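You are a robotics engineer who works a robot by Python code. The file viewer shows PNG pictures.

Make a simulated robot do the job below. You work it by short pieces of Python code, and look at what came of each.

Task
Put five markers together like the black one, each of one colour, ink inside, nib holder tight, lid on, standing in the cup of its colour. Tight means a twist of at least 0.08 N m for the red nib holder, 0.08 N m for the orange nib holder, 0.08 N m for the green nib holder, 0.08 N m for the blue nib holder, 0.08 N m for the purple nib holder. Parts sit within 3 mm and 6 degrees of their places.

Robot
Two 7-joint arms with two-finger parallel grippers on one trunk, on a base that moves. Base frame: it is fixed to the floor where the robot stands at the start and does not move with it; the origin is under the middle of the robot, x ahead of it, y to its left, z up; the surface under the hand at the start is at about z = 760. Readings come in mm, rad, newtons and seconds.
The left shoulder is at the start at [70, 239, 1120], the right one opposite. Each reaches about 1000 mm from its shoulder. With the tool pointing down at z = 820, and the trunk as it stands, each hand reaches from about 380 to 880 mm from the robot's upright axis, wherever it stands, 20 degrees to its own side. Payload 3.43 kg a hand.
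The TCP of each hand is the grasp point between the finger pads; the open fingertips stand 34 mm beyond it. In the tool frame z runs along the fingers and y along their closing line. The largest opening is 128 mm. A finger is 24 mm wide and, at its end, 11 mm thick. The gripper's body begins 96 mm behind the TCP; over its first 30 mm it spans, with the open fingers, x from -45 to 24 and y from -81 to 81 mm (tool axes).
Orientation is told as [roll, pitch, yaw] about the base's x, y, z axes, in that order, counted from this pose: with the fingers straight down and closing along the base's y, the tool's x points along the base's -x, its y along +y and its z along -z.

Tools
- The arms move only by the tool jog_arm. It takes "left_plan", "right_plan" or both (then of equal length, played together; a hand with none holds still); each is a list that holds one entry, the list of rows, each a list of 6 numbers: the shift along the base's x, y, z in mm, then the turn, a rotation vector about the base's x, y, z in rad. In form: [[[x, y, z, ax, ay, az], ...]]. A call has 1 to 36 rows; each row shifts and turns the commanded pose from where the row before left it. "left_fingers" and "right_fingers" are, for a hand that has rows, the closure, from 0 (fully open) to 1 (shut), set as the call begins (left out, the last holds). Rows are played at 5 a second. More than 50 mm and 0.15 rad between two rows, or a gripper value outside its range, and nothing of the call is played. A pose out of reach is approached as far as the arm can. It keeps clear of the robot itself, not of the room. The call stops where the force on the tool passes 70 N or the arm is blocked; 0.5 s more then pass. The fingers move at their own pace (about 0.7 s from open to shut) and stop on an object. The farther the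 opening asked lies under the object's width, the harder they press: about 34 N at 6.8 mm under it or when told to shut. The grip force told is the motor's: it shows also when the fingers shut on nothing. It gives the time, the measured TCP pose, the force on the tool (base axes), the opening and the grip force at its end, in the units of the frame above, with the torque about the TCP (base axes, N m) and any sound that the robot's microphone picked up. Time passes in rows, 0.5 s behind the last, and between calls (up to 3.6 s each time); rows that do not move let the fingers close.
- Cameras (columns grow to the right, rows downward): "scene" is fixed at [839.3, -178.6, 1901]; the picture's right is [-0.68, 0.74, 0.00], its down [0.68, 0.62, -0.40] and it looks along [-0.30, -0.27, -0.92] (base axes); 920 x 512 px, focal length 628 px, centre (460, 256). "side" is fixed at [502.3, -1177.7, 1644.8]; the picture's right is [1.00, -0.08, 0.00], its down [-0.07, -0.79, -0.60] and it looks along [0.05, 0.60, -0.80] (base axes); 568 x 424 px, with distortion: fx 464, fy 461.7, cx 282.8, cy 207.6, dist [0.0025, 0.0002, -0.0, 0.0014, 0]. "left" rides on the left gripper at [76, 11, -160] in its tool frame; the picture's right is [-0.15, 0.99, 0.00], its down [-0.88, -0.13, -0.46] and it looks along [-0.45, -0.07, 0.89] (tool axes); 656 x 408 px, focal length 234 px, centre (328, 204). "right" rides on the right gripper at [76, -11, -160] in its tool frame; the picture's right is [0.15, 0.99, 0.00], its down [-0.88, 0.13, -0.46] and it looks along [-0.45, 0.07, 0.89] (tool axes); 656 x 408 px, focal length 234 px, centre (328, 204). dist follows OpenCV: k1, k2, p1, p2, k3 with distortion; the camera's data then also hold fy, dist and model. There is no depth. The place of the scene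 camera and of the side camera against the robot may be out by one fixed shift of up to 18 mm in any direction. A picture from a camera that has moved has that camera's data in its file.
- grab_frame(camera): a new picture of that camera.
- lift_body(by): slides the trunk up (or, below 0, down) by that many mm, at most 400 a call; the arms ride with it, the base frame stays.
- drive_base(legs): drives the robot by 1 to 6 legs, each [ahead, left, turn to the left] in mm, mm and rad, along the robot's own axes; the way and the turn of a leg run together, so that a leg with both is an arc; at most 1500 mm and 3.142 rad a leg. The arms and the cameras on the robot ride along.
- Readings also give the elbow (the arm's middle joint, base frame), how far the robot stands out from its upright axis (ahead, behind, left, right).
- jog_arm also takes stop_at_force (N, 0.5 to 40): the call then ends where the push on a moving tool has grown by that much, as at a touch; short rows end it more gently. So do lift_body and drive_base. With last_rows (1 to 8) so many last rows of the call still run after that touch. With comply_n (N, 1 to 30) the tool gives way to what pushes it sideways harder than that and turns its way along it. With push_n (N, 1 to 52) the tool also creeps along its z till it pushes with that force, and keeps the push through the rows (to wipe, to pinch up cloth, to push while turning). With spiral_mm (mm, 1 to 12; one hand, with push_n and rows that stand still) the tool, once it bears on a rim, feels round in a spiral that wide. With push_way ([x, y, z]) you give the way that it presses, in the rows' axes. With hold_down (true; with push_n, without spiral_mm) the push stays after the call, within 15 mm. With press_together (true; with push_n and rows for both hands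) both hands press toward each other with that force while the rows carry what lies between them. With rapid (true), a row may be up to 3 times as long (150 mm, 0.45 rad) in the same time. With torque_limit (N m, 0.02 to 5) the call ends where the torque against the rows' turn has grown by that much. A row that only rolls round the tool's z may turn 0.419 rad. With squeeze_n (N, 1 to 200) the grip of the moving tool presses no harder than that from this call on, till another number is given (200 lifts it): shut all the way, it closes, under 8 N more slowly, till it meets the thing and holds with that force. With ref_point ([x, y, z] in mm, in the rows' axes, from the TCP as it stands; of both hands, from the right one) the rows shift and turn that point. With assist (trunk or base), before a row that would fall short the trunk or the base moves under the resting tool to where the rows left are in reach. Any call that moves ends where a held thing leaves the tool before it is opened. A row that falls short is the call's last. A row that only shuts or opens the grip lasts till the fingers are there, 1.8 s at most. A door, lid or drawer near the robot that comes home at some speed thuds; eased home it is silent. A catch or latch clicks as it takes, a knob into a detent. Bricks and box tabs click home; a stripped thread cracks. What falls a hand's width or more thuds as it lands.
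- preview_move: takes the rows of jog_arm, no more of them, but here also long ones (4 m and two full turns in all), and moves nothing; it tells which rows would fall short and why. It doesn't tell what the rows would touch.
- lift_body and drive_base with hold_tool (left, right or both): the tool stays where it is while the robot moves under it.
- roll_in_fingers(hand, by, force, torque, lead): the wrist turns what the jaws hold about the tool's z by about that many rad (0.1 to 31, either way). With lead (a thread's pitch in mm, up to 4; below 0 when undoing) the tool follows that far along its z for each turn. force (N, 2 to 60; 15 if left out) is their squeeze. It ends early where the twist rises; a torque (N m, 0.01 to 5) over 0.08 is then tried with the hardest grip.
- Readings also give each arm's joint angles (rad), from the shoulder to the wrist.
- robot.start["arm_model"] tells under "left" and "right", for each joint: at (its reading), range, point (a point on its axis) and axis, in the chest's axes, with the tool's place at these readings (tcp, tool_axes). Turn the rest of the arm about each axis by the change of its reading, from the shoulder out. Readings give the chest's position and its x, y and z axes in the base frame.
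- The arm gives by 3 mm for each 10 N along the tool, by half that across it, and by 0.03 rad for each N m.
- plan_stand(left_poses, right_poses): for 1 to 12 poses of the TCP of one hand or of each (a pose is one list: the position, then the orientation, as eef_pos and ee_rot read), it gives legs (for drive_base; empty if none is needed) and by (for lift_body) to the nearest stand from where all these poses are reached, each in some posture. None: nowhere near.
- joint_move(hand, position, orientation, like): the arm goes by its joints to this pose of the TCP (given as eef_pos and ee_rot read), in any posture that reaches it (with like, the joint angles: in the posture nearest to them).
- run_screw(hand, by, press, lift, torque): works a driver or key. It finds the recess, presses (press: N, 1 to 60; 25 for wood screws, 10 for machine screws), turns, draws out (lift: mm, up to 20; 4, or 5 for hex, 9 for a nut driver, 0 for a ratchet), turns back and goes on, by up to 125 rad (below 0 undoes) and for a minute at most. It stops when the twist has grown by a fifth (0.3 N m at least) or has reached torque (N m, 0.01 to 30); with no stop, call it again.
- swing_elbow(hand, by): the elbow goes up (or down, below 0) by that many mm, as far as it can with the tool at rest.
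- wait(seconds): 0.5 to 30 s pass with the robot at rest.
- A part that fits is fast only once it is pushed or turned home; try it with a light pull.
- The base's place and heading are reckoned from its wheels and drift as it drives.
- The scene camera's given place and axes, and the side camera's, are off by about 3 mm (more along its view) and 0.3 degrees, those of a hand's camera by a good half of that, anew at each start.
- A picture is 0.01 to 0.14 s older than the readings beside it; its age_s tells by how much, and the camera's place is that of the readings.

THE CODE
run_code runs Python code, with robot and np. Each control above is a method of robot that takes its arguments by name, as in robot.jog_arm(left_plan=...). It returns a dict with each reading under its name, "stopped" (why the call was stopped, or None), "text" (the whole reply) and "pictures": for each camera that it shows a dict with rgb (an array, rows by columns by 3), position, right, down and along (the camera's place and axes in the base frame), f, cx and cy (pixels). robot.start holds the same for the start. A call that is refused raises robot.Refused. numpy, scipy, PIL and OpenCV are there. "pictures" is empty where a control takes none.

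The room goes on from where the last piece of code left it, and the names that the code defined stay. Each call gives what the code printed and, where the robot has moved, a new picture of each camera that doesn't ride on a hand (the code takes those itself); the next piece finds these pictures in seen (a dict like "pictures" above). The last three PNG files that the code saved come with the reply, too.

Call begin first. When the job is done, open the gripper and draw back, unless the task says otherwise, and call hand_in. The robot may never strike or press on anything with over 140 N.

Request:
begin()

```text
The code runs in /workdir/runs/start0.
t: 0.0
left_eef_pos: [571.5, -8.9, 1092.0]
left_ee_rot: [0.002, 0.002, 0.0]
left_wrist_force: [0.0, 0.4, -0.6]
left_wrist_torque: [-0.05, 0.03, -0.01]
left_grip_width: 127.8
left_gripper_force: 0.0
left_joint angles: [1.796, 0.216, -1.309, 1.555, -1.349, 1.876, -1.74]
left_elbow: [482.4, 301.5, 1225.5]
right_eef_pos: [404.0, -551.4, 1040.9]
right_ee_rot: [0.002, 0.002, 0.0]
right_wrist_force: [0.4, 0.5, -0.1]
right_wrist_torque: [0.01, 0.03, -0.02]
right_grip_width: 127.6
right_gripper_force: 0.1
right_joint angles: [0.176, 1.955, -0.066, 1.983, 1.963, -1.525, 0.356]
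right_elbow: [72.1, -635.7, 1279.5]
trunk travel left (down, up): [-600.0, 340.0]
robot x, y, heading: [-0.9, -1.9, 0.003]
stands out: [617.0, 299.0, 372.0, 721.0]
chest position: [3.7, -2.8, 1119.2]
chest axes: [[1.0, 0.0, -0.0033], [0.0, 1.0, 0.002], [0.0033, -0.002, 1.0]]
at 0 s; pictures: scene, side
```

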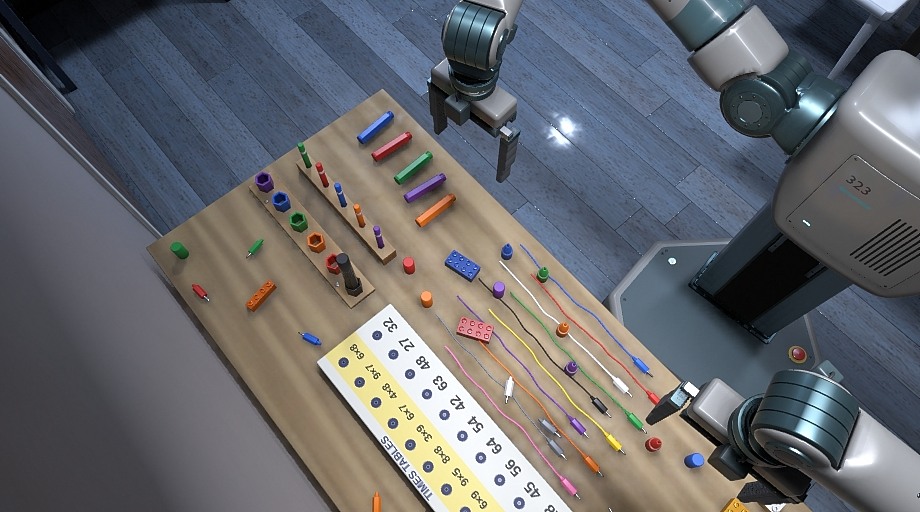

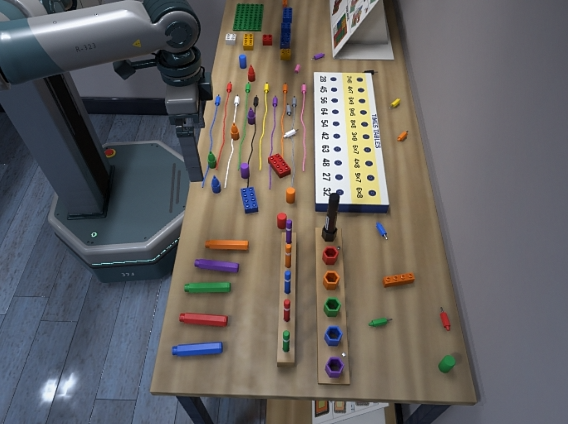

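```python
import numpy as np, cv2, os
from PIL import Image
print(os.getcwd())
print(robot.start.keys())
for k,v in robot.start['pictures'].items():
    print(k, {a:(b if a!='rgb' else b.shape) for a,b in v.items()})
print(robot.start['arm_model'])
def save(img,name,s=1):
    im=Image.fromarray(np.ascontiguousarray(img))
    if s!=1: im=im.resize((int(im.width*s),int(im.height*s)),Image.LANCZOS)
    im.save(name)
L=robot.grab_frame(camera='left'); R=robot.grab_frame(camera='right')
print(L.keys()); print(L['text'])
save(L['pictures']['left']['rgb'],'l.png',2)
save(R['pictures']['right']['rgb'],'r.png',2)
save(robot.start['pictures']['scene']['rgb'][80:512,130:760],'s.png',2.5)
```

```text
/workdir/runs/start0
dict_keys(['stopped', 'text', 't', 'left_eef_pos', 'left_ee_rot', 'left_wrist_force', 'left_wrist_torque', 'left_grip_width', 'left_gripper_force', 'left_joint angles', 'left_elbow', 'right_eef_pos', 'right_ee_rot', 'right_wrist_force', 'right_wrist_torque', 'right_grip_width', 'right_gripper_force', 'right_joint angles', 'right_elbow', 'trunk travel left (down, up)', 'robot x, y, heading', 'stands out', 'chest position', 'chest axes', 'pictures', 'arm_model'])
scene {'position': array([ 839.3, -178.6, 1901. ]), 'right': array([-0.6757,  0.7372,  0.    ]), 'down': array([ 0.675 ,  0.6187, -0.4018]), 'along': array([-0.2962, -0.2715, -0.9157]), 'f': 627.9, 'cx': 460.0, 'cy': 256.0, 'age_s': 0.039, 'rgb': (512, 920, 3)}
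right {'position': array([ 328.8, -562.6, 1200.3]), 'right': array([-0.1461,  0.9893, -0.0011]), 'down': array([0.8808, 0.1306, 0.4553]), 'along': array([ 0.4505,  0.0655, -0.8903]), 'f': 233.9, 'cx': 328.0, 'cy': 204.0, 'age_s': 0.043, 'rgb': (408, 656, 3)}
left {'position': array([4.9640e+02, 3.0000e-01, 1.2545e+03]), 'right': array([ 1.459e-01,  9.892e-01, -7.000e-04]), 'down': array([ 0.8803, -0.1296,  0.4563]), 'along': array([ 0.4514, -0.0672, -0.8898]), 'f': 233.9, 'cx': 328.0, 'cy': 204.0, 'age_s': 0.045, 'rgb': (408, 656, 3)}
side {'position': array([  502.3, -1177.7,  1644.8]), 'right': array([ 0.9964, -0.0846,  0.    ]), 'down': array([-0.0675, -0.7949, -0.603 ]), 'along': array([ 0.051 ,  0.6009, -0.7977]), 'f': 464.0, 'cx': 282.8, 'cy': 207.6, 'fy': 461.7, 'dist': array([ 0.0025,  0.0002, -0.    ,  0.0014,  0.    ]), 'model': 'radial', 'age_s': 0.04, 'rgb': (424, 568, 3)}
{'left': {'at': [1.79507, 0.21677, -1.30865, 1.55439, -1.34844, 1.87675, -1.74044], 'range': [[-1.15192, 2.96706], [-0.40143, 2.56563], [-2.56563, 2.56563], [0.03491, 2.51327], [-2.86234, 2.86234], [-2.00713, 2.00713], [-3.00197, 3.00197]], 'point': [[66.3, 165.5, 0.3], [66.3, 241.6, 0.1], [188.6, 269.3, 28.4], [478.6, 303.2, 104.2], [526.7, 209.6, 144.0], [563.2, -5.3, 213.8], [563.5, -5.5, 158.8]], 'axis': [[0.0, -1.0, 0.002], [-0.2257, 0.0019, 0.9742], [-0.9514, -0.2155, -0.22], [0.2723, -0.2549, -0.9279], [-0.1595, 0.939, -0.3047], [0.9856, 0.169, 0.0051], [-0.0056, 0.0029, 1.0]], 'slides': [False, False, False, False, False, False, False], 'tcp': [564.6, -6.0, -22.2], 'tool_axes': [[-1.0, -0.0002, -0.0056], [-0.0002, 1.0, -0.0029], [0.0056, -0.0029, -1.0]]}, 'right': {'at': [0.17663, 1.95459, -0.06702, 1.98287, 1.96315, -1.52577, 0.3564], 'range': [[-1.15192, 2.96706], [-0.40143, 2.56563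], [-2.56563, 2.56563], [0.03491, 2.51327], [-2.86234, 2.86234], [-2.00713, 2.00713], [-3.00197, 3.00197]], 'point': [[66.3, -161.1, 0.9], [66.3, -237.2, 1.0], [57.7, -356.3, 48.6], [70.0, -635.0, 163.5], [181.8, -625.5, 171.7], [396.2, -545.8, 162.4], [396.5, -545.9, 107.4]], 'axis': [[0.0, -1.0, 0.002], [-0.9839, -0.0003, -0.1789], [-0.067, -0.9265, 0.3703], [-0.0996, 0.3755, 0.9215], [0.9365, 0.3482, -0.0407], [0.3487, -0.9372, 0.0046], [0.0057, -0.0028, -1.0]], 'slides': [False, False, False, False, False, False, False], 'tcp': [397.6, -546.4, -73.6], 'tool_axes': [[-1.0, 0.0002, -0.0057], [0.0002, 1.0, -0.0028], [0.0057, -0.0028, -1.0]]}}
dict_keys(['stopped', 'text', 'taken', 'pictures'])
taken
at 0 s; pictures: l.png, r.png, s.png
```

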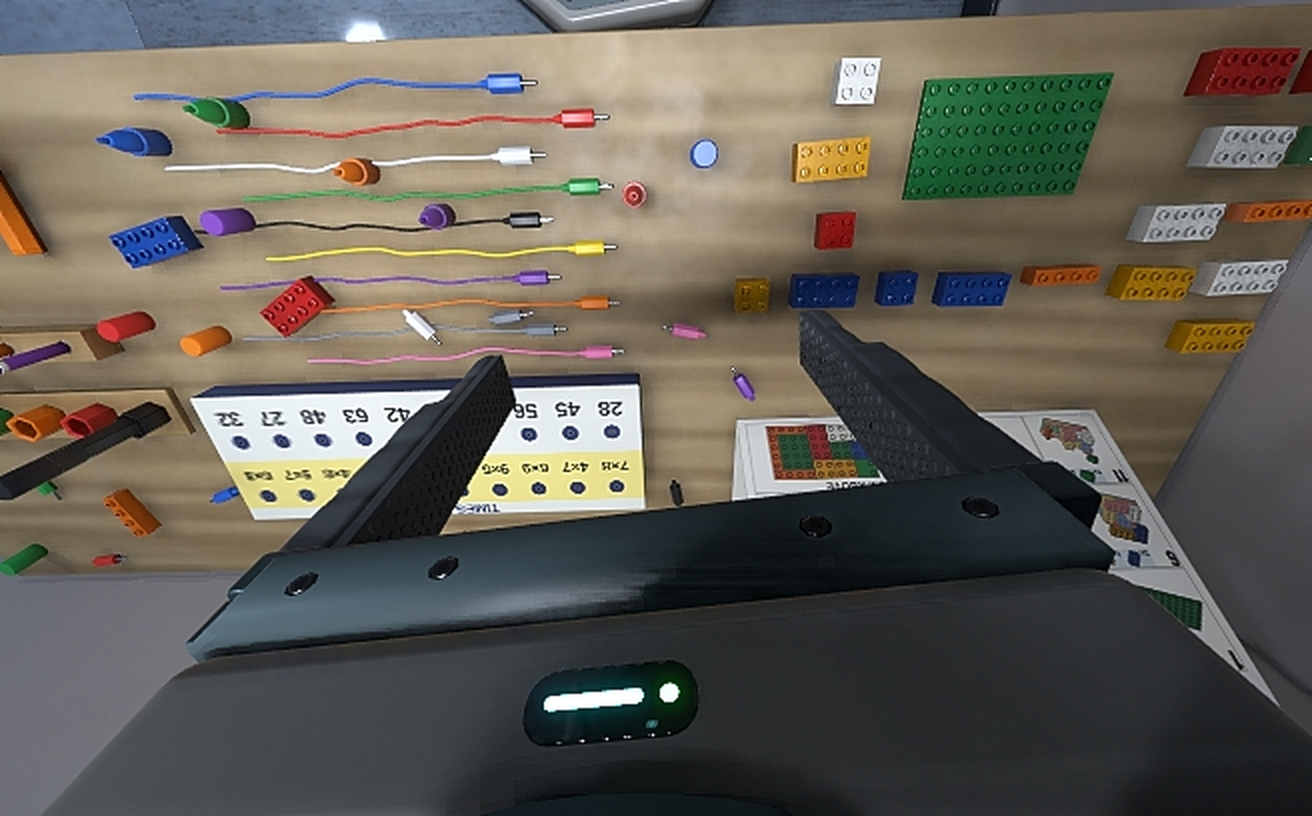

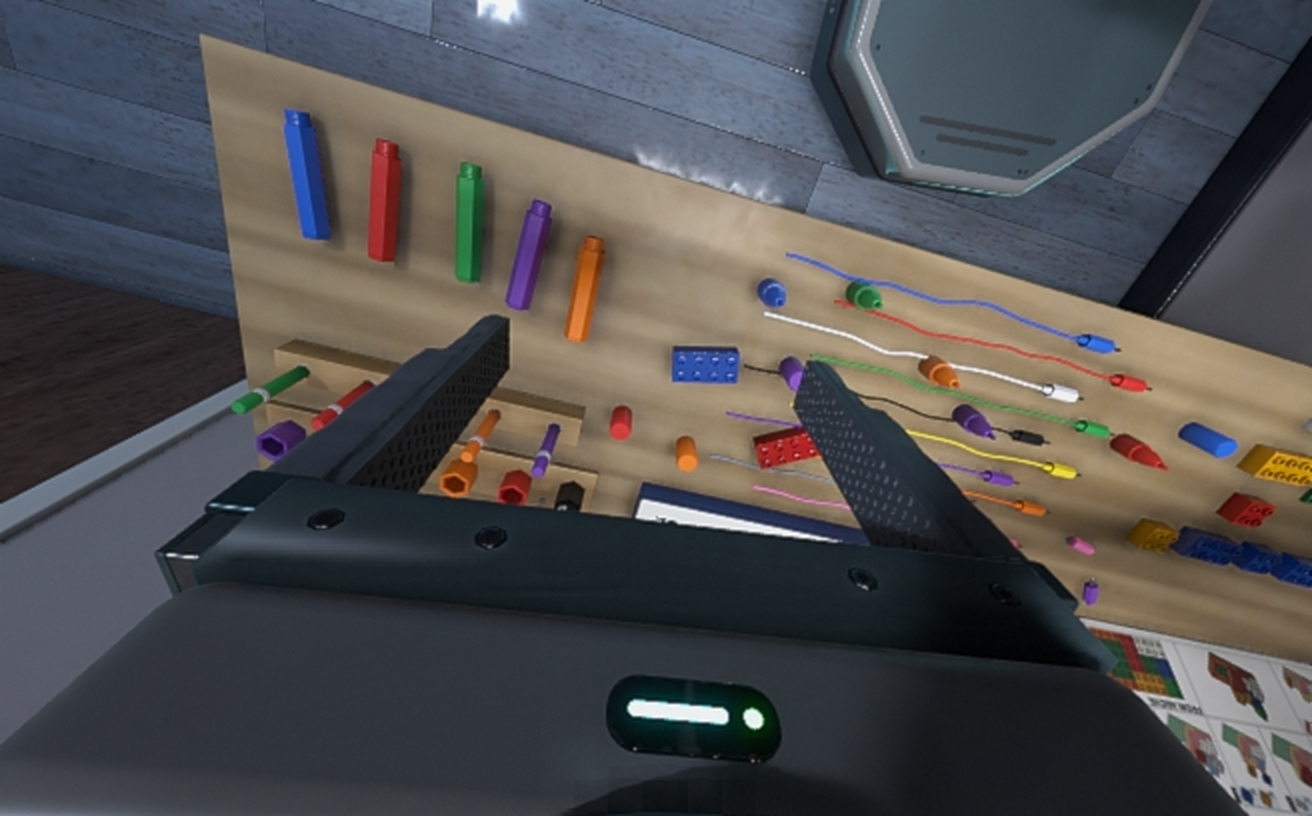

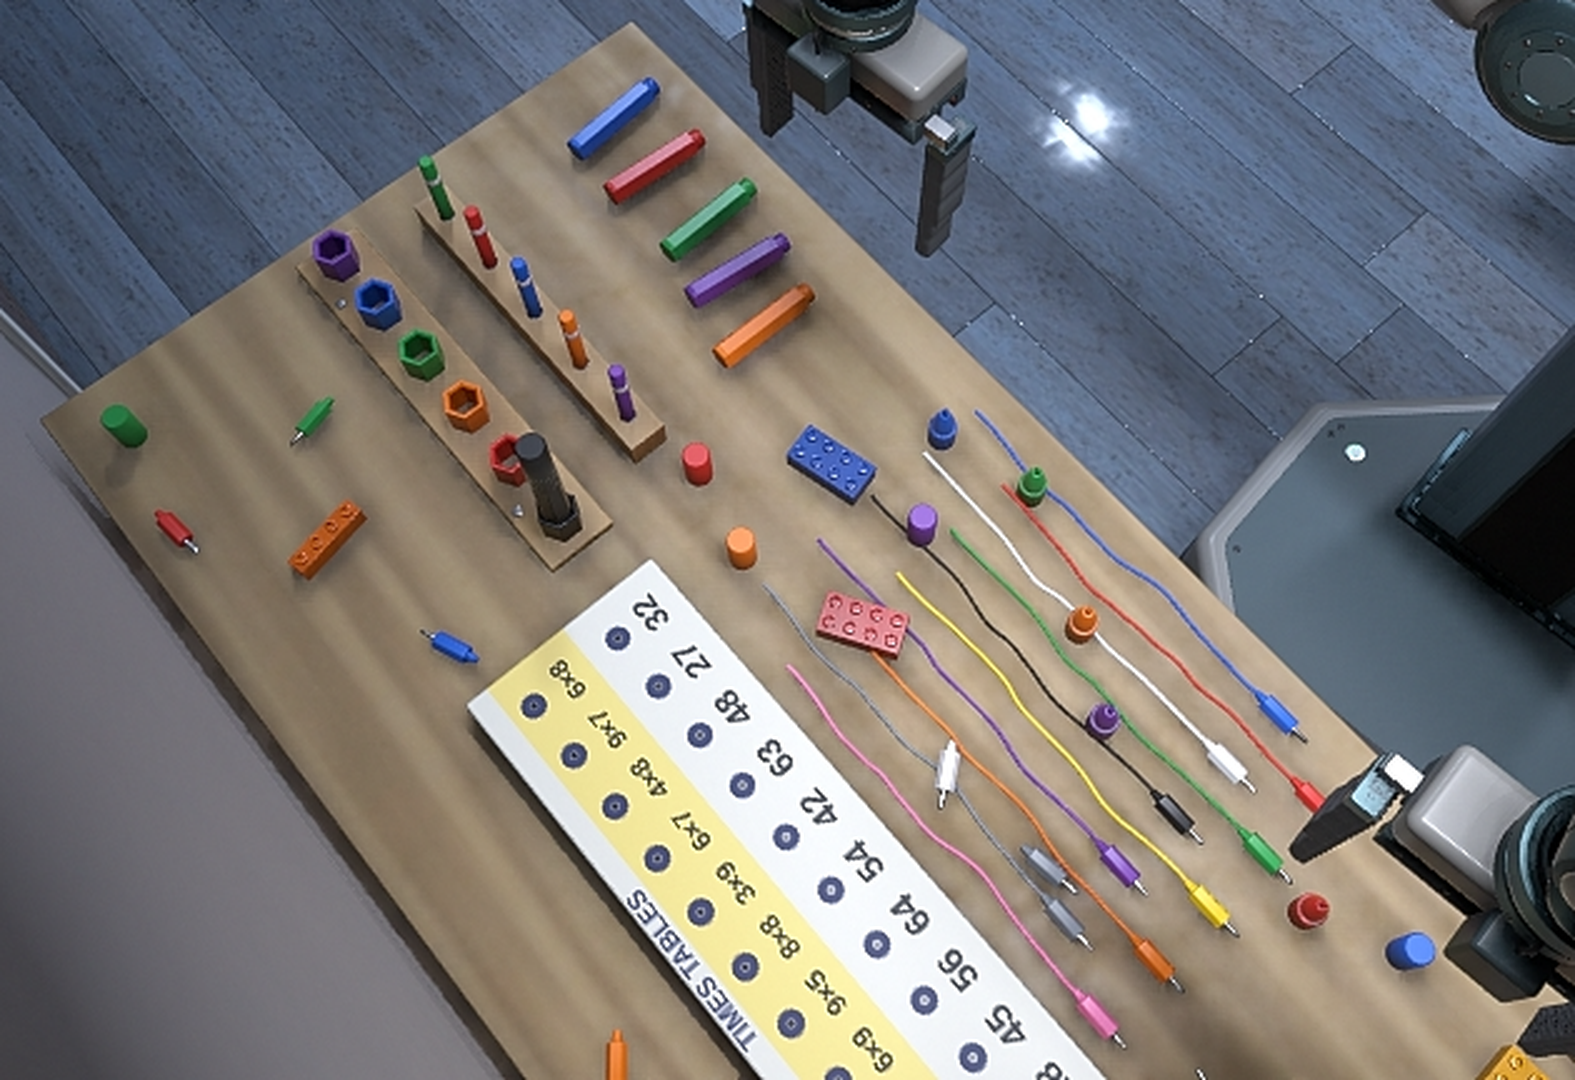

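```python
from scipy.spatial.transform import Rotation as Rot
def ray(c,u,v):
    fy=c.get('fy',c['f'])
    d=np.array(c['along'])+np.array(c['right'])*(u-c['cx'])/c['f']+np.array(c['down'])*(v-c['cy'])/fy
    return np.array(c['position'],float),d/np.linalg.norm(d)
def onz(c,u,v,z):
    p,d=ray(c,u,v); return p+d*(z-p[2])/d[2]
def proj(c,P):
    P=np.asarray(P,float); q=P-np.array(c['position'])
    fy=c.get('fy',c['f'])
    w=q@np.array(c['along'])
    return np.stack([c['cx']+c['f']*(q@np.array(c['right']))/w, c['cy']+fy*(q@np.array(c['down']))/w],-1)
def tri(obs):
    A=np.zeros((3,3));b=np.zeros(3)
    for c,u,v in obs:
        p,d=ray(c,u,v);M=np.eye(3)-np.outer(d,d);A+=M;b+=M@p
    X=np.linalg.solve(A,b)
    return X,[np.round(proj(c,X)-[u,v],1) for c,u,v in obs]
np.set_printoptions(precision=2,suppress=True,linewidth=160)
sc=robot.start['pictures']['scene']; sd=robot.start['pictures']['side']
L0=L['pictures']['left'];R0=R['pictures']['right']
def S(u,v): return (130+u/2.5,80+v/2.5)
pts={'bar blue':(615,118,770),'bar red':(655,166,770),'bar green':(708,220,770),'bar purple':(738,270,770),'bar orange':(764,325,770),
'cup purple':(333,246,790),'cup blue':(375,295,790),'cup green':(419,347,790),'cup orange':(463,399,790),'cup red':(510,452,790),
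'ink green':(444,215,780),'ink red':(489,263,780),'ink blue':(534,313,780),'ink orange':(579,365,780),'ink purple':(627,416,780),
'lid green':(125,426,778),'lid red':(697,463,778),'lid orange':(741,547,778),'lid purple':(922,525,778),'lid blue':(1411,950,778),
'nib blue':(942,433,768),'nib green':(1032,490,768),'nib orange':(1081,627,768),'nib purple':(1102,721,768),'nib red':(1307,912,768),
'corner1':(632,22,760),'corner2':(42,415,760)}
for k,(u,v,z) in pts.items(): print(k,onz(sc,*S(u,v),z))
print('black top',tri([(sc,*S(530,446)),(sd,334.5,196)]))
print('ink green top',tri([(sc,*S(427,162)),(sd,286,333),(R0,238/2,407/2)]))
print('ink purple top',tri([(sc,*S(617,371)),(sd,289,221),(R0,538/2,471/2)]))
print('corner',tri([(sc,*S(632,22)),(sd,151,392),(R0,200/2,34/2)]))
save(sd['rgb'][170:410,140:480],'s.png',4)
save(sc['rgb'][130:320,230:450],'s2.png',6)
```

```text
bar blue [ 372.03 -853.22  770.  ]
bar red [ 383.4  -792.99  770.  ]
bar green [ 391.27 -722.34  770.  ]
bar purple [ 408.97 -670.53  770.  ]
bar orange [ 431.71 -619.47  770.  ]
cup purple [ 623.99 -921.39  790.  ]
cup blue [ 630.84 -861.43  790.  ]
cup green [ 638.22 -799.97  790.  ]
cup orange [ 645.37 -740.31  790.  ]
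cup red [ 651.33 -680.07  790.  ]
ink green [ 540.21 -882.87  780.  ]
ink red [ 546.07 -821.35  780.  ]
ink blue [ 553.02 -760.2   780.  ]
ink orange [ 561.01 -699.51  780.  ]
ink purple [ 566.57 -639.48  780.  ]
lid green [ 838.19 -924.41  778.  ]
lid red [ 557.56 -571.64  778.  ]
lid orange [ 584.44 -498.65  778.  ]
lid purple [ 478.24 -409.13  778.  ]
lid blue [486.01  41.13 778.  ]
nib blue [ 405.92 -450.49  768.  ]
nib green [ 395.37 -367.23  768.  ]
nib orange [ 455.99 -269.81  768.  ]
nib purple [ 501.33 -213.77  768.  ]
nib red [510.59 -24.59 768.  ]
corner1 [ 285.01 -921.98  760.  ]
corner2 [ 877.06 -993.06  760.  ]
black top (array([ 657.47, -613.2 ,  920.67]), [array([ 2. , -1.1]), array([1.9, 0.3])])
ink green top (array([ 539.53, -867.92,  871.8 ]), [array([1.7, 0.2]), array([ 3.1, -0.7]), array([-2.7, -1.9])])
ink purple top (array([ 565.92, -630.56,  873.01]), [array([ 1.8, -0.4]), array([ 2.2, -0.6]), array([-1.3, -1.2])])
corner (array([ 286.48, -916.88,  762.95]), [array([1. , 0.8]), array([ 2.2, -0.1]), array([-3.7, -3.5])])
at 0 s; pictures: s.png, s2.png
```

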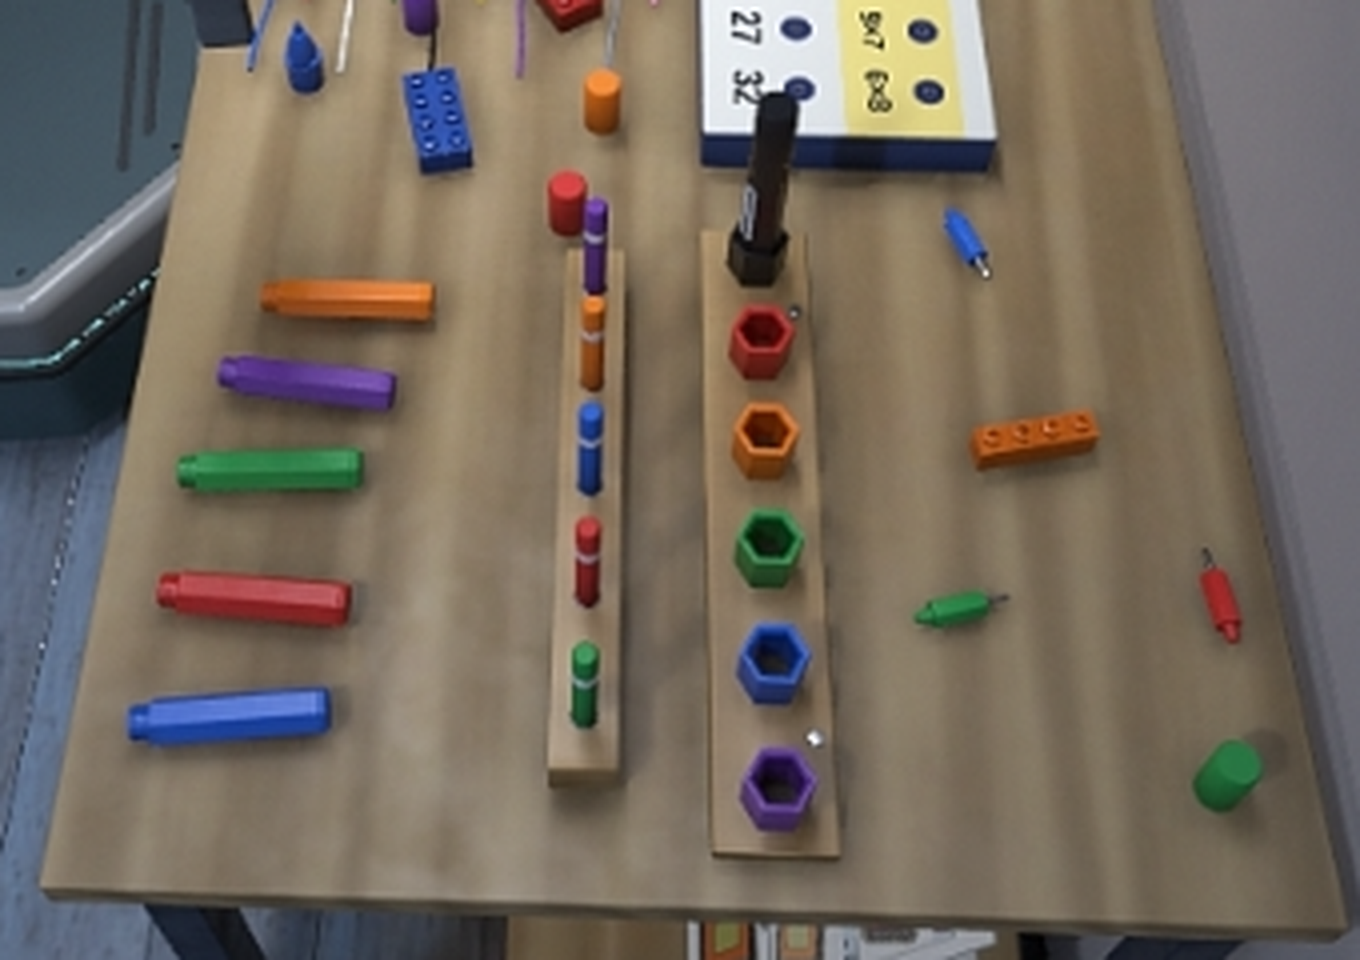

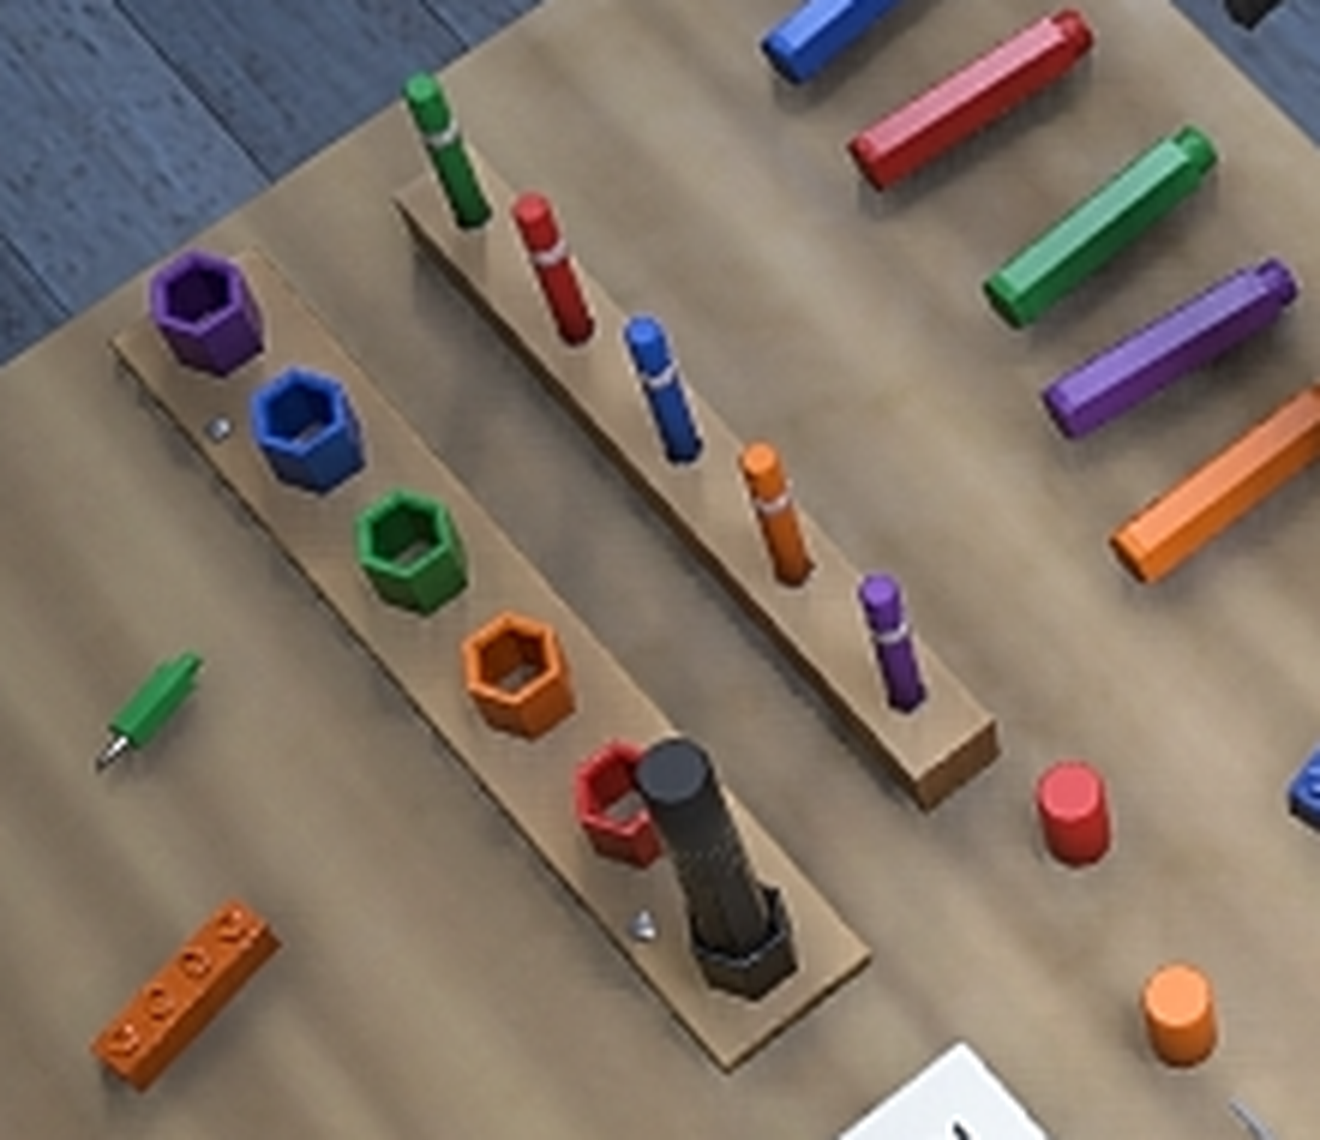

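```python
import time
from scipy.optimize import least_squares
AM=robot.start['arm_model']
R_DOWN=np.array([[-1,0,0],[0,1,0],[0,0,-1.]])  # columns = tool axes
def rpy2R(r): return Rot.from_euler('xyz',r).as_matrix()@R_DOWN
def R2rpy(R): return Rot.from_matrix(R@R_DOWN.T).as_euler('xyz')
def rv(v): return Rot.from_rotvec(v).as_matrix()
def Rx(a): return rv([a,0,0])
def Ry(a): return rv([0,a,0])
def Rz(a): return rv([0,0,a])
def fk(h,q,full=False):
    m=AM[h]; Rm=np.eye(3); t=np.zeros(3); pts=[]
    for i in range(7):
        p=np.array(m['point'][i]);a=np.array(m['axis'][i]);a=a/np.linalg.norm(a)
        pts.append(Rm@p+t)
        Ri=rv(a*(q[i]-m['at'][i]))
        t=Rm@(p-Ri@p)+t; Rm=Rm@Ri
    P=Rm@np.array(m['tcp'])+t; RR=Rm@np.array(m['tool_axes']).T
    return (P,RR,pts) if full else (P,RR)
st=robot.start
print(fk('right',st['right_joint angles']), st['right_eef_pos'])
def ik(h,P,R,q0,w=0.02):
    rg=np.array(AM[h]['range']);mid=rg.mean(1);hw=(rg[:,1]-rg[:,0])/2
    def f(q):
        p,r=fk(h,q)
        return np.r_[(p-P)/10,Rot.from_matrix(r@R.T).as_rotvec()*30,w*((q-mid)/hw)**3*10,w*(q-q0)]
    s=least_squares(f,np.clip(q0,rg[:,0]+.01,rg[:,1]-.01),bounds=(rg[:,0],rg[:,1]))
    p,r=fk(h,s.x)
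    return s.x,np.linalg.norm(p-P),np.linalg.norm(Rot.from_matrix(r@R.T).as_rotvec()),np.min(np.minimum(s.x-rg[:,0],rg[:,1]-s.x))
TH=-0.117
for base in [(-100,-500,1120),(-100,-560,1200),(-150,-560,1120),(-60,-560,1220)]:
    print(base)
    q=np.array(st['right_joint angles'])
    for nm,P,R in [('pick blue',(360,-853,795),Rz(0.05)@Ry(-np.pi/4)@R_DOWN),('pick orange',(420,-619,795),Rz(-0.08)@Ry(-np.pi/4)@R_DOWN),
                   ('down',(450,-750,1000),R_DOWN),
                   ('place red',(651,-700,870),Rz(TH-np.pi/2)@Ry(np.pi/4)@R_DOWN),('place purple',(624,-941,870),Rz(TH-np.pi/2)@Ry(np.pi/4)@R_DOWN),
                   ('green lid',(838,-924,810),R_DOWN)]:
        q,e,er,mg=ik('right',np.array(P)-np.array(base),R,q)
        print('  ',nm,q,round(e,1),round(er,3),round(mg,2))
```

```text
(array([ 397.88, -546.27,  -73.37]), array([[-1.  , -0.  ,  0.01],
       [-0.  ,  1.  , -0.  ],
       [-0.01, -0.  , -1.  ]])) [404.0, -551.4, 1040.9]
(-100, -500, 1120)
   pick blue [-0.08  1.16 -0.32  2.51  0.38 -1.21  0.99] 6.3 0.008 0.0
   pick orange [ 1.22  0.55 -1.75  2.38  0.36 -1.81  1.86] 0.0 0.0 0.13
   down [ 1.94  0.83 -1.76  1.92  1.83 -1.57  1.07] 0.0 0.0 0.44
   place red [ 1.22  0.64 -1.09  1.13  1.9  -1.29  2.03] 0.0 0.0 0.71
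   place purple [ 1.27  0.8  -1.06  0.7   2.   -1.61  1.56] 0.0 0.0 0.39
   green lid [ 1.45  0.28 -1.25  0.17  1.25 -1.3  -0.12] 80.1 0.201 0.14
(-100, -560, 1200)
   pick blue [ 0.09  1.   -0.73  2.44  0.07 -1.26  1.1 ] 0.0 0.0 0.07
   pick orange [ 0.13  0.06 -0.68  2.18 -0.4  -1.64  0.64] 0.0 0.0 0.33
   down [ 0.64 -0.4   0.24  1.91 -0.73 -2.01 -0.53] 127.7 0.375 0.0
   place red [ 1.03 -0.28  0.88  1.1  -0.09 -2.01  1.36] 0.1 0.0 0.0
   place purple [ 1.49  0.12  2.05  0.83 -1.31 -1.77  0.73] 0.0 0.0 0.24
   green lid [ 1.38  0.07  1.65  0.17 -1.58 -1.18 -0.25] 81.6 0.198 0.14
(-150, -560, 1120)
   pick blue [-1.15  2.46  0.26  2.47 -0.   -1.15  2.38] 0.1 0.0 0.0
   pick orange [-1.15  2.57  0.76  2.34  0.59 -1.    2.17] 112.4 0.235 0.0
   down [-1.01  2.57  1.04  1.74  2.01 -1.31  0.98] 0.0 0.0 0.0
   place red [-1.15  2.57  0.71  1.45  2.86 -0.58  1.75] 86.4 0.172 0.0
   place purple [-1.15  2.36  0.61  1.21  2.86 -0.93  1.49] 63.8 0.194 0.0
   green lid [-1.15  2.57  0.58  1.17  2.22 -0.72  0.27] 202.5 0.374 0.0
(-60, -560, 1220)
   pick blue [-0.06  1.01 -0.72  2.47 -0.06 -1.23  1.14] 0.0 0.0 0.04
   pick orange [ 0.01  0.06 -0.7   2.22 -0.48 -1.59  0.64] 0.0 0.0 0.29
   down [ 0.43 -0.4   0.12  2.13 -0.69 -2.01 -0.49] 119.2 0.425 0.0
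   place red [ 1.11 -0.4   1.24  1.23 -0.46 -2.01  1.08] 8.1 0.007 0.0
   place purple [ 1.54  0.08  2.14  1.04 -1.42 -1.74  0.55] 0.0 0.0 0.27
   green lid [ 1.35  0.07  1.55  0.17 -1.48 -1.22 -0.25] 58.7 0.144 0.14
at 0 s; pictures: none, as the robot has not moved
```

```python
rng=np.random.default_rng(0)
def ikbest(h,P,R,n=8,q0=None):
    rg=np.array(AM[h]['range']);best=None
    seeds=[np.array(q0)] if q0 is not None else []
    seeds+=[np.array([1.2,0.9,-1.2,1.7,1.5,-1.4,1.0]) if h=='right' else np.array([1.2,0.9,-1.2,1.7,-1.5,1.4,-1.0])]
    seeds+=[rng.uniform(rg[:,0],rg[:,1]) for _ in range(n)]
    for s in seeds:
        q,e,er,mg=ik(h,P,R,s)
        el=fk(h,q,True)[2][3]
        sc_=mg-e*0.1-er*5
        if best is None or sc_>best[0]: best=(sc_,q,e,er,mg,el)
    return best
t0=time.time()
for base in [(-80,-500,1150),(-60,-540,1200)]:
    print(base)
    for nm,P,R in [('pick blue',(360,-853,795),Rz(0.05)@Ry(-np.pi/4)@R_DOWN),('pick orange',(420,-619,795),Rz(-0.08)@Ry(-np.pi/4)@R_DOWN),
                   ('place red',(651,-700,870),Rz(TH-np.pi/2)@Ry(np.pi/4)@R_DOWN),('place purple',(624,-941,870),Rz(TH-np.pi/2)@Ry(np.pi/4)@R_DOWN),
                   ('top purple',(624,-921,960),Rz(TH)@R_DOWN),('top purple90',(624,-921,960),Rz(TH+1.57)@R_DOWN),('nib green',(395,-367,800),R_DOWN),('nib purple',(501,-213,800),R_DOWN),
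                   ('green lid',(820,-920,810),Rz(-0.2)@Ry(-0.7)@R_DOWN)]:
        b=ikbest('right',np.array(P)-np.array(base),R,n=2)
        print('  ',nm,b[1],round(b[2],1),round(b[3],3),round(b[4],2),b[5])
print(time.time()-t0)
print(onz(sc,835,75,0),onz(sc,880,25,400), onz(sc,612,290,300),onz(sc,660,240,300))
```

```text
(-80, -500, 1150)
   pick blue [-0.05  1.27 -0.56  2.51  0.19 -1.12  1.2 ] 3.9 0.005 0.0 [  87.74 -641.09 -144.19]
   pick orange [ 1.02  0.56 -1.64  2.39  0.21 -1.86  1.74] 0.0 0.0 0.13 [ 388.18 -439.23 -199.64]
   place red [ 1.22  0.7  -1.22  1.21 -1.17  1.18 -1.13] 0.0 0.0 0.83 [ 396.84 -489.42 -107.71]
   place purple [ 1.31  0.89 -1.4   0.82 -0.88  1.45 -1.63] 0.0 0.0 0.55 [ 354.56 -548.6   -67.  ]
   top purple [ 1.71  0.81 -1.7   1.23  1.67 -1.58  0.53] 0.0 0.0 0.43 [ 382.37 -525.61   41.27]
   top purple90 [ 1.7   0.81 -1.7   1.23  1.67 -1.58 -1.04] 0.0 0.0 0.43 [ 382.41 -525.59   41.1 ]
   nib green [ 1.44 -0.01 -1.74  1.68  1.43 -1.41  1.71] 0.0 0.0 0.39 [ 490.5  -200.01  -57.11]
   nib purple [ 1.35 -0.4  -1.57  0.85  1.36 -1.47  1.26] 12.2 0.032 0.0 [438.88 -39.92 -82.43]
   green lid [ 1.15  0.57 -1.08  0.89  0.79 -0.92  0.57] 0.0 0.0 0.86 [ 417.76 -442.86 -136.37]
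(-60, -540, 1200)
   pick blue [ 0.11  1.17 -0.91  2.5  -0.05 -1.21  1.31] 0.0 0.0 0.01 [ 107.05 -621.83 -186.25]
   pick orange [ 0.    0.05 -0.64  2.29 -0.45 -1.63  0.56] 0.0 0.0 0.22 [  94.95 -240.65 -427.76]
   place red [ 1.15  0.68 -1.27  1.29 -1.21  1.06 -1.08] 0.0 0.0 0.95 [ 393.21 -482.06 -132.64]
   place purple [ 1.01  0.87 -0.95  1.01  1.97 -1.44  1.65] 0.0 0.0 0.57 [ 327.74 -548.62 -138.08]
   top purple [ 1.63  0.82 -1.7   1.38 -1.51  1.5  -2.47] 0.0 0.0 0.51 [ 380.9  -529.49   18.11]
   top purple90 [ 1.64  0.82 -1.72  1.38 -1.5   1.49  2.24] 0.0 0.0 0.52 [ 381.02 -529.16   21.18]
   nib green [ 1.3  -0.1  -1.72  1.58  1.3  -1.45  1.72] 0.0 0.0 0.3 [ 473.   -161.17 -115.22]
   nib purple [ 1.24 -0.4  -1.57  0.9   1.25 -1.4   1.32] 34.1 0.088 0.0 [ 427.92  -40.   -121.6 ]
   green lid [ 1.06  0.55 -1.09  0.99  0.67 -0.92  0.71] 0.0 0.0 0.95 [ 406.65 -436.84 -169.27]
7.895140647888184
[-1286.17  -201.35     0.  ] [-1108.59  -190.34   400.  ] [ 116.52 -280.28  300.  ] [ -95.39 -271.34  300.  ]
at 0 s; pictures: none, as the robot has not moved
```

```python
ST=dict(robot.start)
def upd(r):
    global ST
    for k,v in r.items():
        if k not in('pictures',): ST[k]=v
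    return r
def pose(h): return np.array(ST[h+'_eef_pos'],float), rpy2R(ST[h+'_ee_rot'])
def brief(r,h):
    print(h,'pos',np.array(r[h+'_eef_pos']),'rot',np.round(r[h+'_ee_rot'],3).tolist(),'F',r[h+'_wrist_force'],'T',r[h+'_wrist_torque'],'w',r[h+'_grip_width'],'gf',r[h+'_gripper_force'],'stop',r['stopped'])
r=upd(robot.jog_arm(left_plan=[[[-10,25,2,0,0,0]]*10]))
print(r['text'])
r=upd(robot.drive_base(legs=[[-110,0,0],[0,-500,0]]))
print(r['text'])
```

```text
t: 3.4
left_eef_pos: [471.5, 240.2, 1112.7]
left_ee_rot: [0.002, 0.002, 0.0]
left_wrist_force: [-0.1, 0.2, 0.4]
left_wrist_torque: [0.0, -0.02, -0.03]
left_grip_width: 127.8
left_gripper_force: 0.1
left_joint angles: [2.037, 0.855, -1.489, 2.046, -1.093, 1.805, -1.881]
left_elbow: [342.5, 538.3, 1258.4]
right_eef_pos: [404.2, -551.5, 1041.1]
right_ee_rot: [0.002, 0.002, 0.0]
right_wrist_force: [0.9, 0.6, -0.7]
right_wrist_torque: [0.01, -0.02, 0.02]
right_grip_width: 127.6
right_gripper_force: 0.1
right_joint angles: [0.173, 1.955, -0.065, 1.976, 1.965, -1.529, 0.351]
right_elbow: [77.8, -638.2, 1279.7]
left joints allow a turn about the tool's z of: [1.222, -5.236]
trunk travel left (down, up): [-600.0, 340.0]
robot x, y, heading: [-0.9, -1.9, 0.003]
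stands out: [521.0, 299.0, 612.0, 720.0]
chest position: [2.7, -0.6, 1118.2]
chest axes: [[1.0, 0.0, -0.0027], [0.0, 1.0, 0.0009], [0.0027, -0.0009, 1.0]]
t: 7.2
left_eef_pos: [362.6, -253.7, 1112.5]
left_ee_rot: [-0.001, 0.001, -0.004]
left_wrist_force: [0.5, -0.3, 0.6]
left_wrist_torque: [0.01, -0.01, -0.03]
left_grip_width: 127.8
left_gripper_force: 0.0
left_joint angles: [2.035, 0.857, -1.489, 2.046, -1.093, 1.805, -1.883]
left_elbow: [232.2, 45.5, 1257.0]
right_eef_pos: [291.3, -1047.0, 1042.0]
right_ee_rot: [0.001, 0.003, -0.005]
right_wrist_force: [0.1, -0.8, -0.1]
right_wrist_torque: [-0.04, 0.01, -0.01]
right_grip_width: 127.6
right_gripper_force: 0.0
right_joint angles: [0.171, 1.957, -0.063, 1.977, 1.967, -1.527, 0.353]
right_elbow: [-41.3, -1134.1, 1282.5]
trunk travel left (down, up): [-599.0, 341.0]
robot x, y, heading: [-112.8, -494.9, -0.003]
stands out: [521.0, 299.0, 615.0, 718.0]
chest position: [-107.7, -494.9, 1118.9]
chest axes: [[1.0, -0.0046, -0.0027], [0.0046, 1.0, -0.0006], [0.0027, 0.0006, 1.0]]
at 7 s; pictures: scene, side
```

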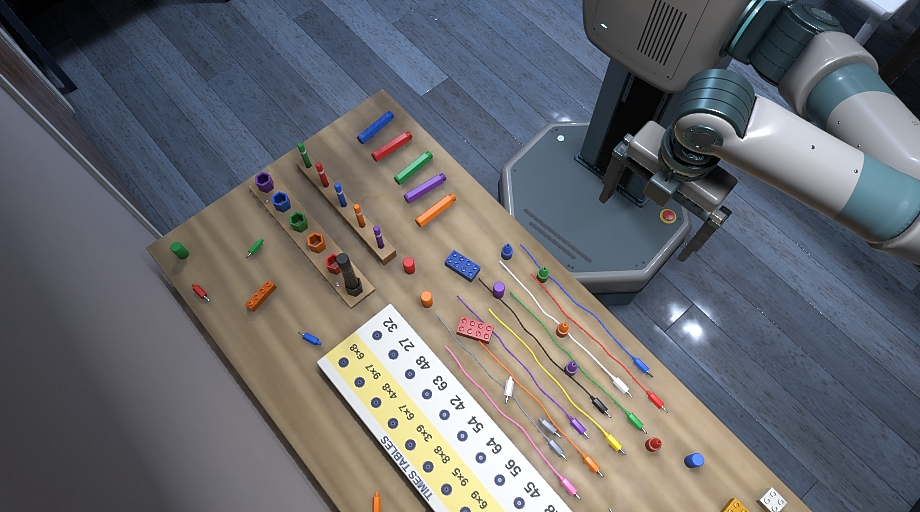

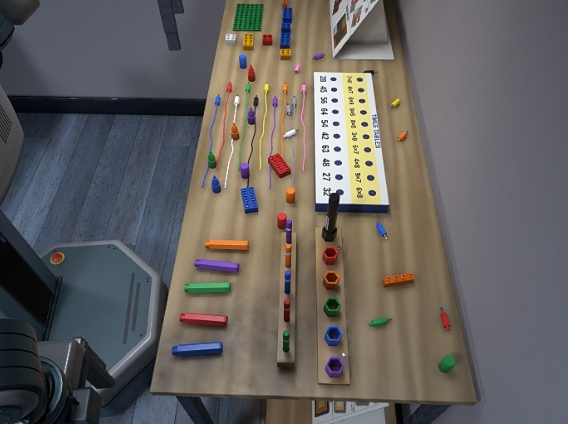

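```python
import pickle
PICS={}
def snap(h,name=None):
    c=robot.grab_frame(camera=h)['pictures'][h]
    c=dict(c)
    if h in('left','right'):
        c['tcp'],c['R']=pose(h); c['hand']=h; c['q']=list(ST[h+'_joint angles']); c['w']=ST[h+'_grip_width']
    if name: PICS[name]=c
    return c
def rows_to(P0,R0,P1,R1,step=35,rstep=0.12,nmin=1):
    d=np.asarray(P1,float)-P0; w=Rot.from_matrix(R1@R0.T).as_rotvec()
    n=int(max(nmin,np.ceil(np.linalg.norm(d)/step),np.ceil(np.linalg.norm(w)/rstep)))
    return [list(map(float,np.r_[d/n,w/n]))]*n
def jog(h,rows,fingers=None,quiet=False,**kw):
    a={h+'_plan':[rows]}
    if fingers is not None: a[h+'_fingers']=float(fingers)
    r=upd(robot.jog_arm(**a,**kw))
    extra=[l for l in r['text'].split('\n') if not l.startswith(('t:','left_','right_','trunk travel','robot x','stands out','chest ','left joints','right joints'))]
    if extra: print('   !!',' | '.join(extra))
    if not quiet: brief(r,h)
    return r
def goto(h,P=None,R=None,step=35,rstep=0.12,fingers=None,nmin=1,still=0,quiet=False,**kw):
    P0,R0=pose(h)
    if P is None: P=P0
    if R is None: R=R0
    rows=rows_to(P0,R0,P,R,step,rstep,nmin)+[[0.]*6]*still
    while rows:
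        r=jog(h,rows[:36],fingers,quiet=quiet,**kw); rows=rows[36:]
        if r['stopped']: break
    return r
def prev(h,wps):
    P0,R0=pose(h);rows=[]
    for P,R in wps:
        rows+=rows_to(P0,R0,P,R,step=2000,rstep=3.2);P0,R0=np.asarray(P,float),R
    r=robot.preview_move(**{h+'_plan':[rows]}); print(r['text']); return r
prev('right',[((430,-760,1000),R_DOWN),((620,-780,990),R_DOWN)])
goto('right',(430,-760,1000),R_DOWN)
print(ST['right_joint angles'],ST['right_elbow'],ST['chest position'])
c=snap('right','a1');save(c['rgb'],'a1.png',2)
goto('right',(640,-800,985),R_DOWN)
print(ST['right_joint angles'],ST['right_elbow'],ST['chest position'])
c=snap('right','a2');save(c['rgb'],'a2.png',2)
```

```text
right hand would fall short: row 2 (row 2: joint 1, 2 at its end (1 is at the shoulder); short by 20.0 mm and 0.0 rad; another posture of the arm reaches the last pose; with assist the robot looks for a place from which the rows are in reach)
right pos [ 430.1 -759.  1000.2] rot [0.0, 0.003, 0.003] F [-0.2, -0.7, -1.0] T [-0.03, 0.0, 0.0] w 127.6 gf 0.1 stop None
[-0.766, 2.44, 0.773, 1.969, 2.063, -1.189, 0.918] [210.4, -997.3, 1348.3] [-107.4, -495.2, 1119.1]
   !! right hand out of reach, approached as far as the arm can: row 7 (row 7: joint 1, 2 at its end (1 is at the shoulder); short by 31.0 mm and 0.0 rad)
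right pos [ 609.2 -795.2  984.8] rot [0.002, -0.005, -0.002] F [-0.1, 0.3, 0.9] T [-0.01, -0.04, -0.04] w 127.6 gf 0.1 stop None
[-1.143, 2.557, 1.054, 1.276, 1.988, -1.421, 0.567] [302.0, -947.5, 1258.3] [-107.0, -495.0, 1119.3]
at 12 s; pictures: scene, side, a1.png, a2.png
```

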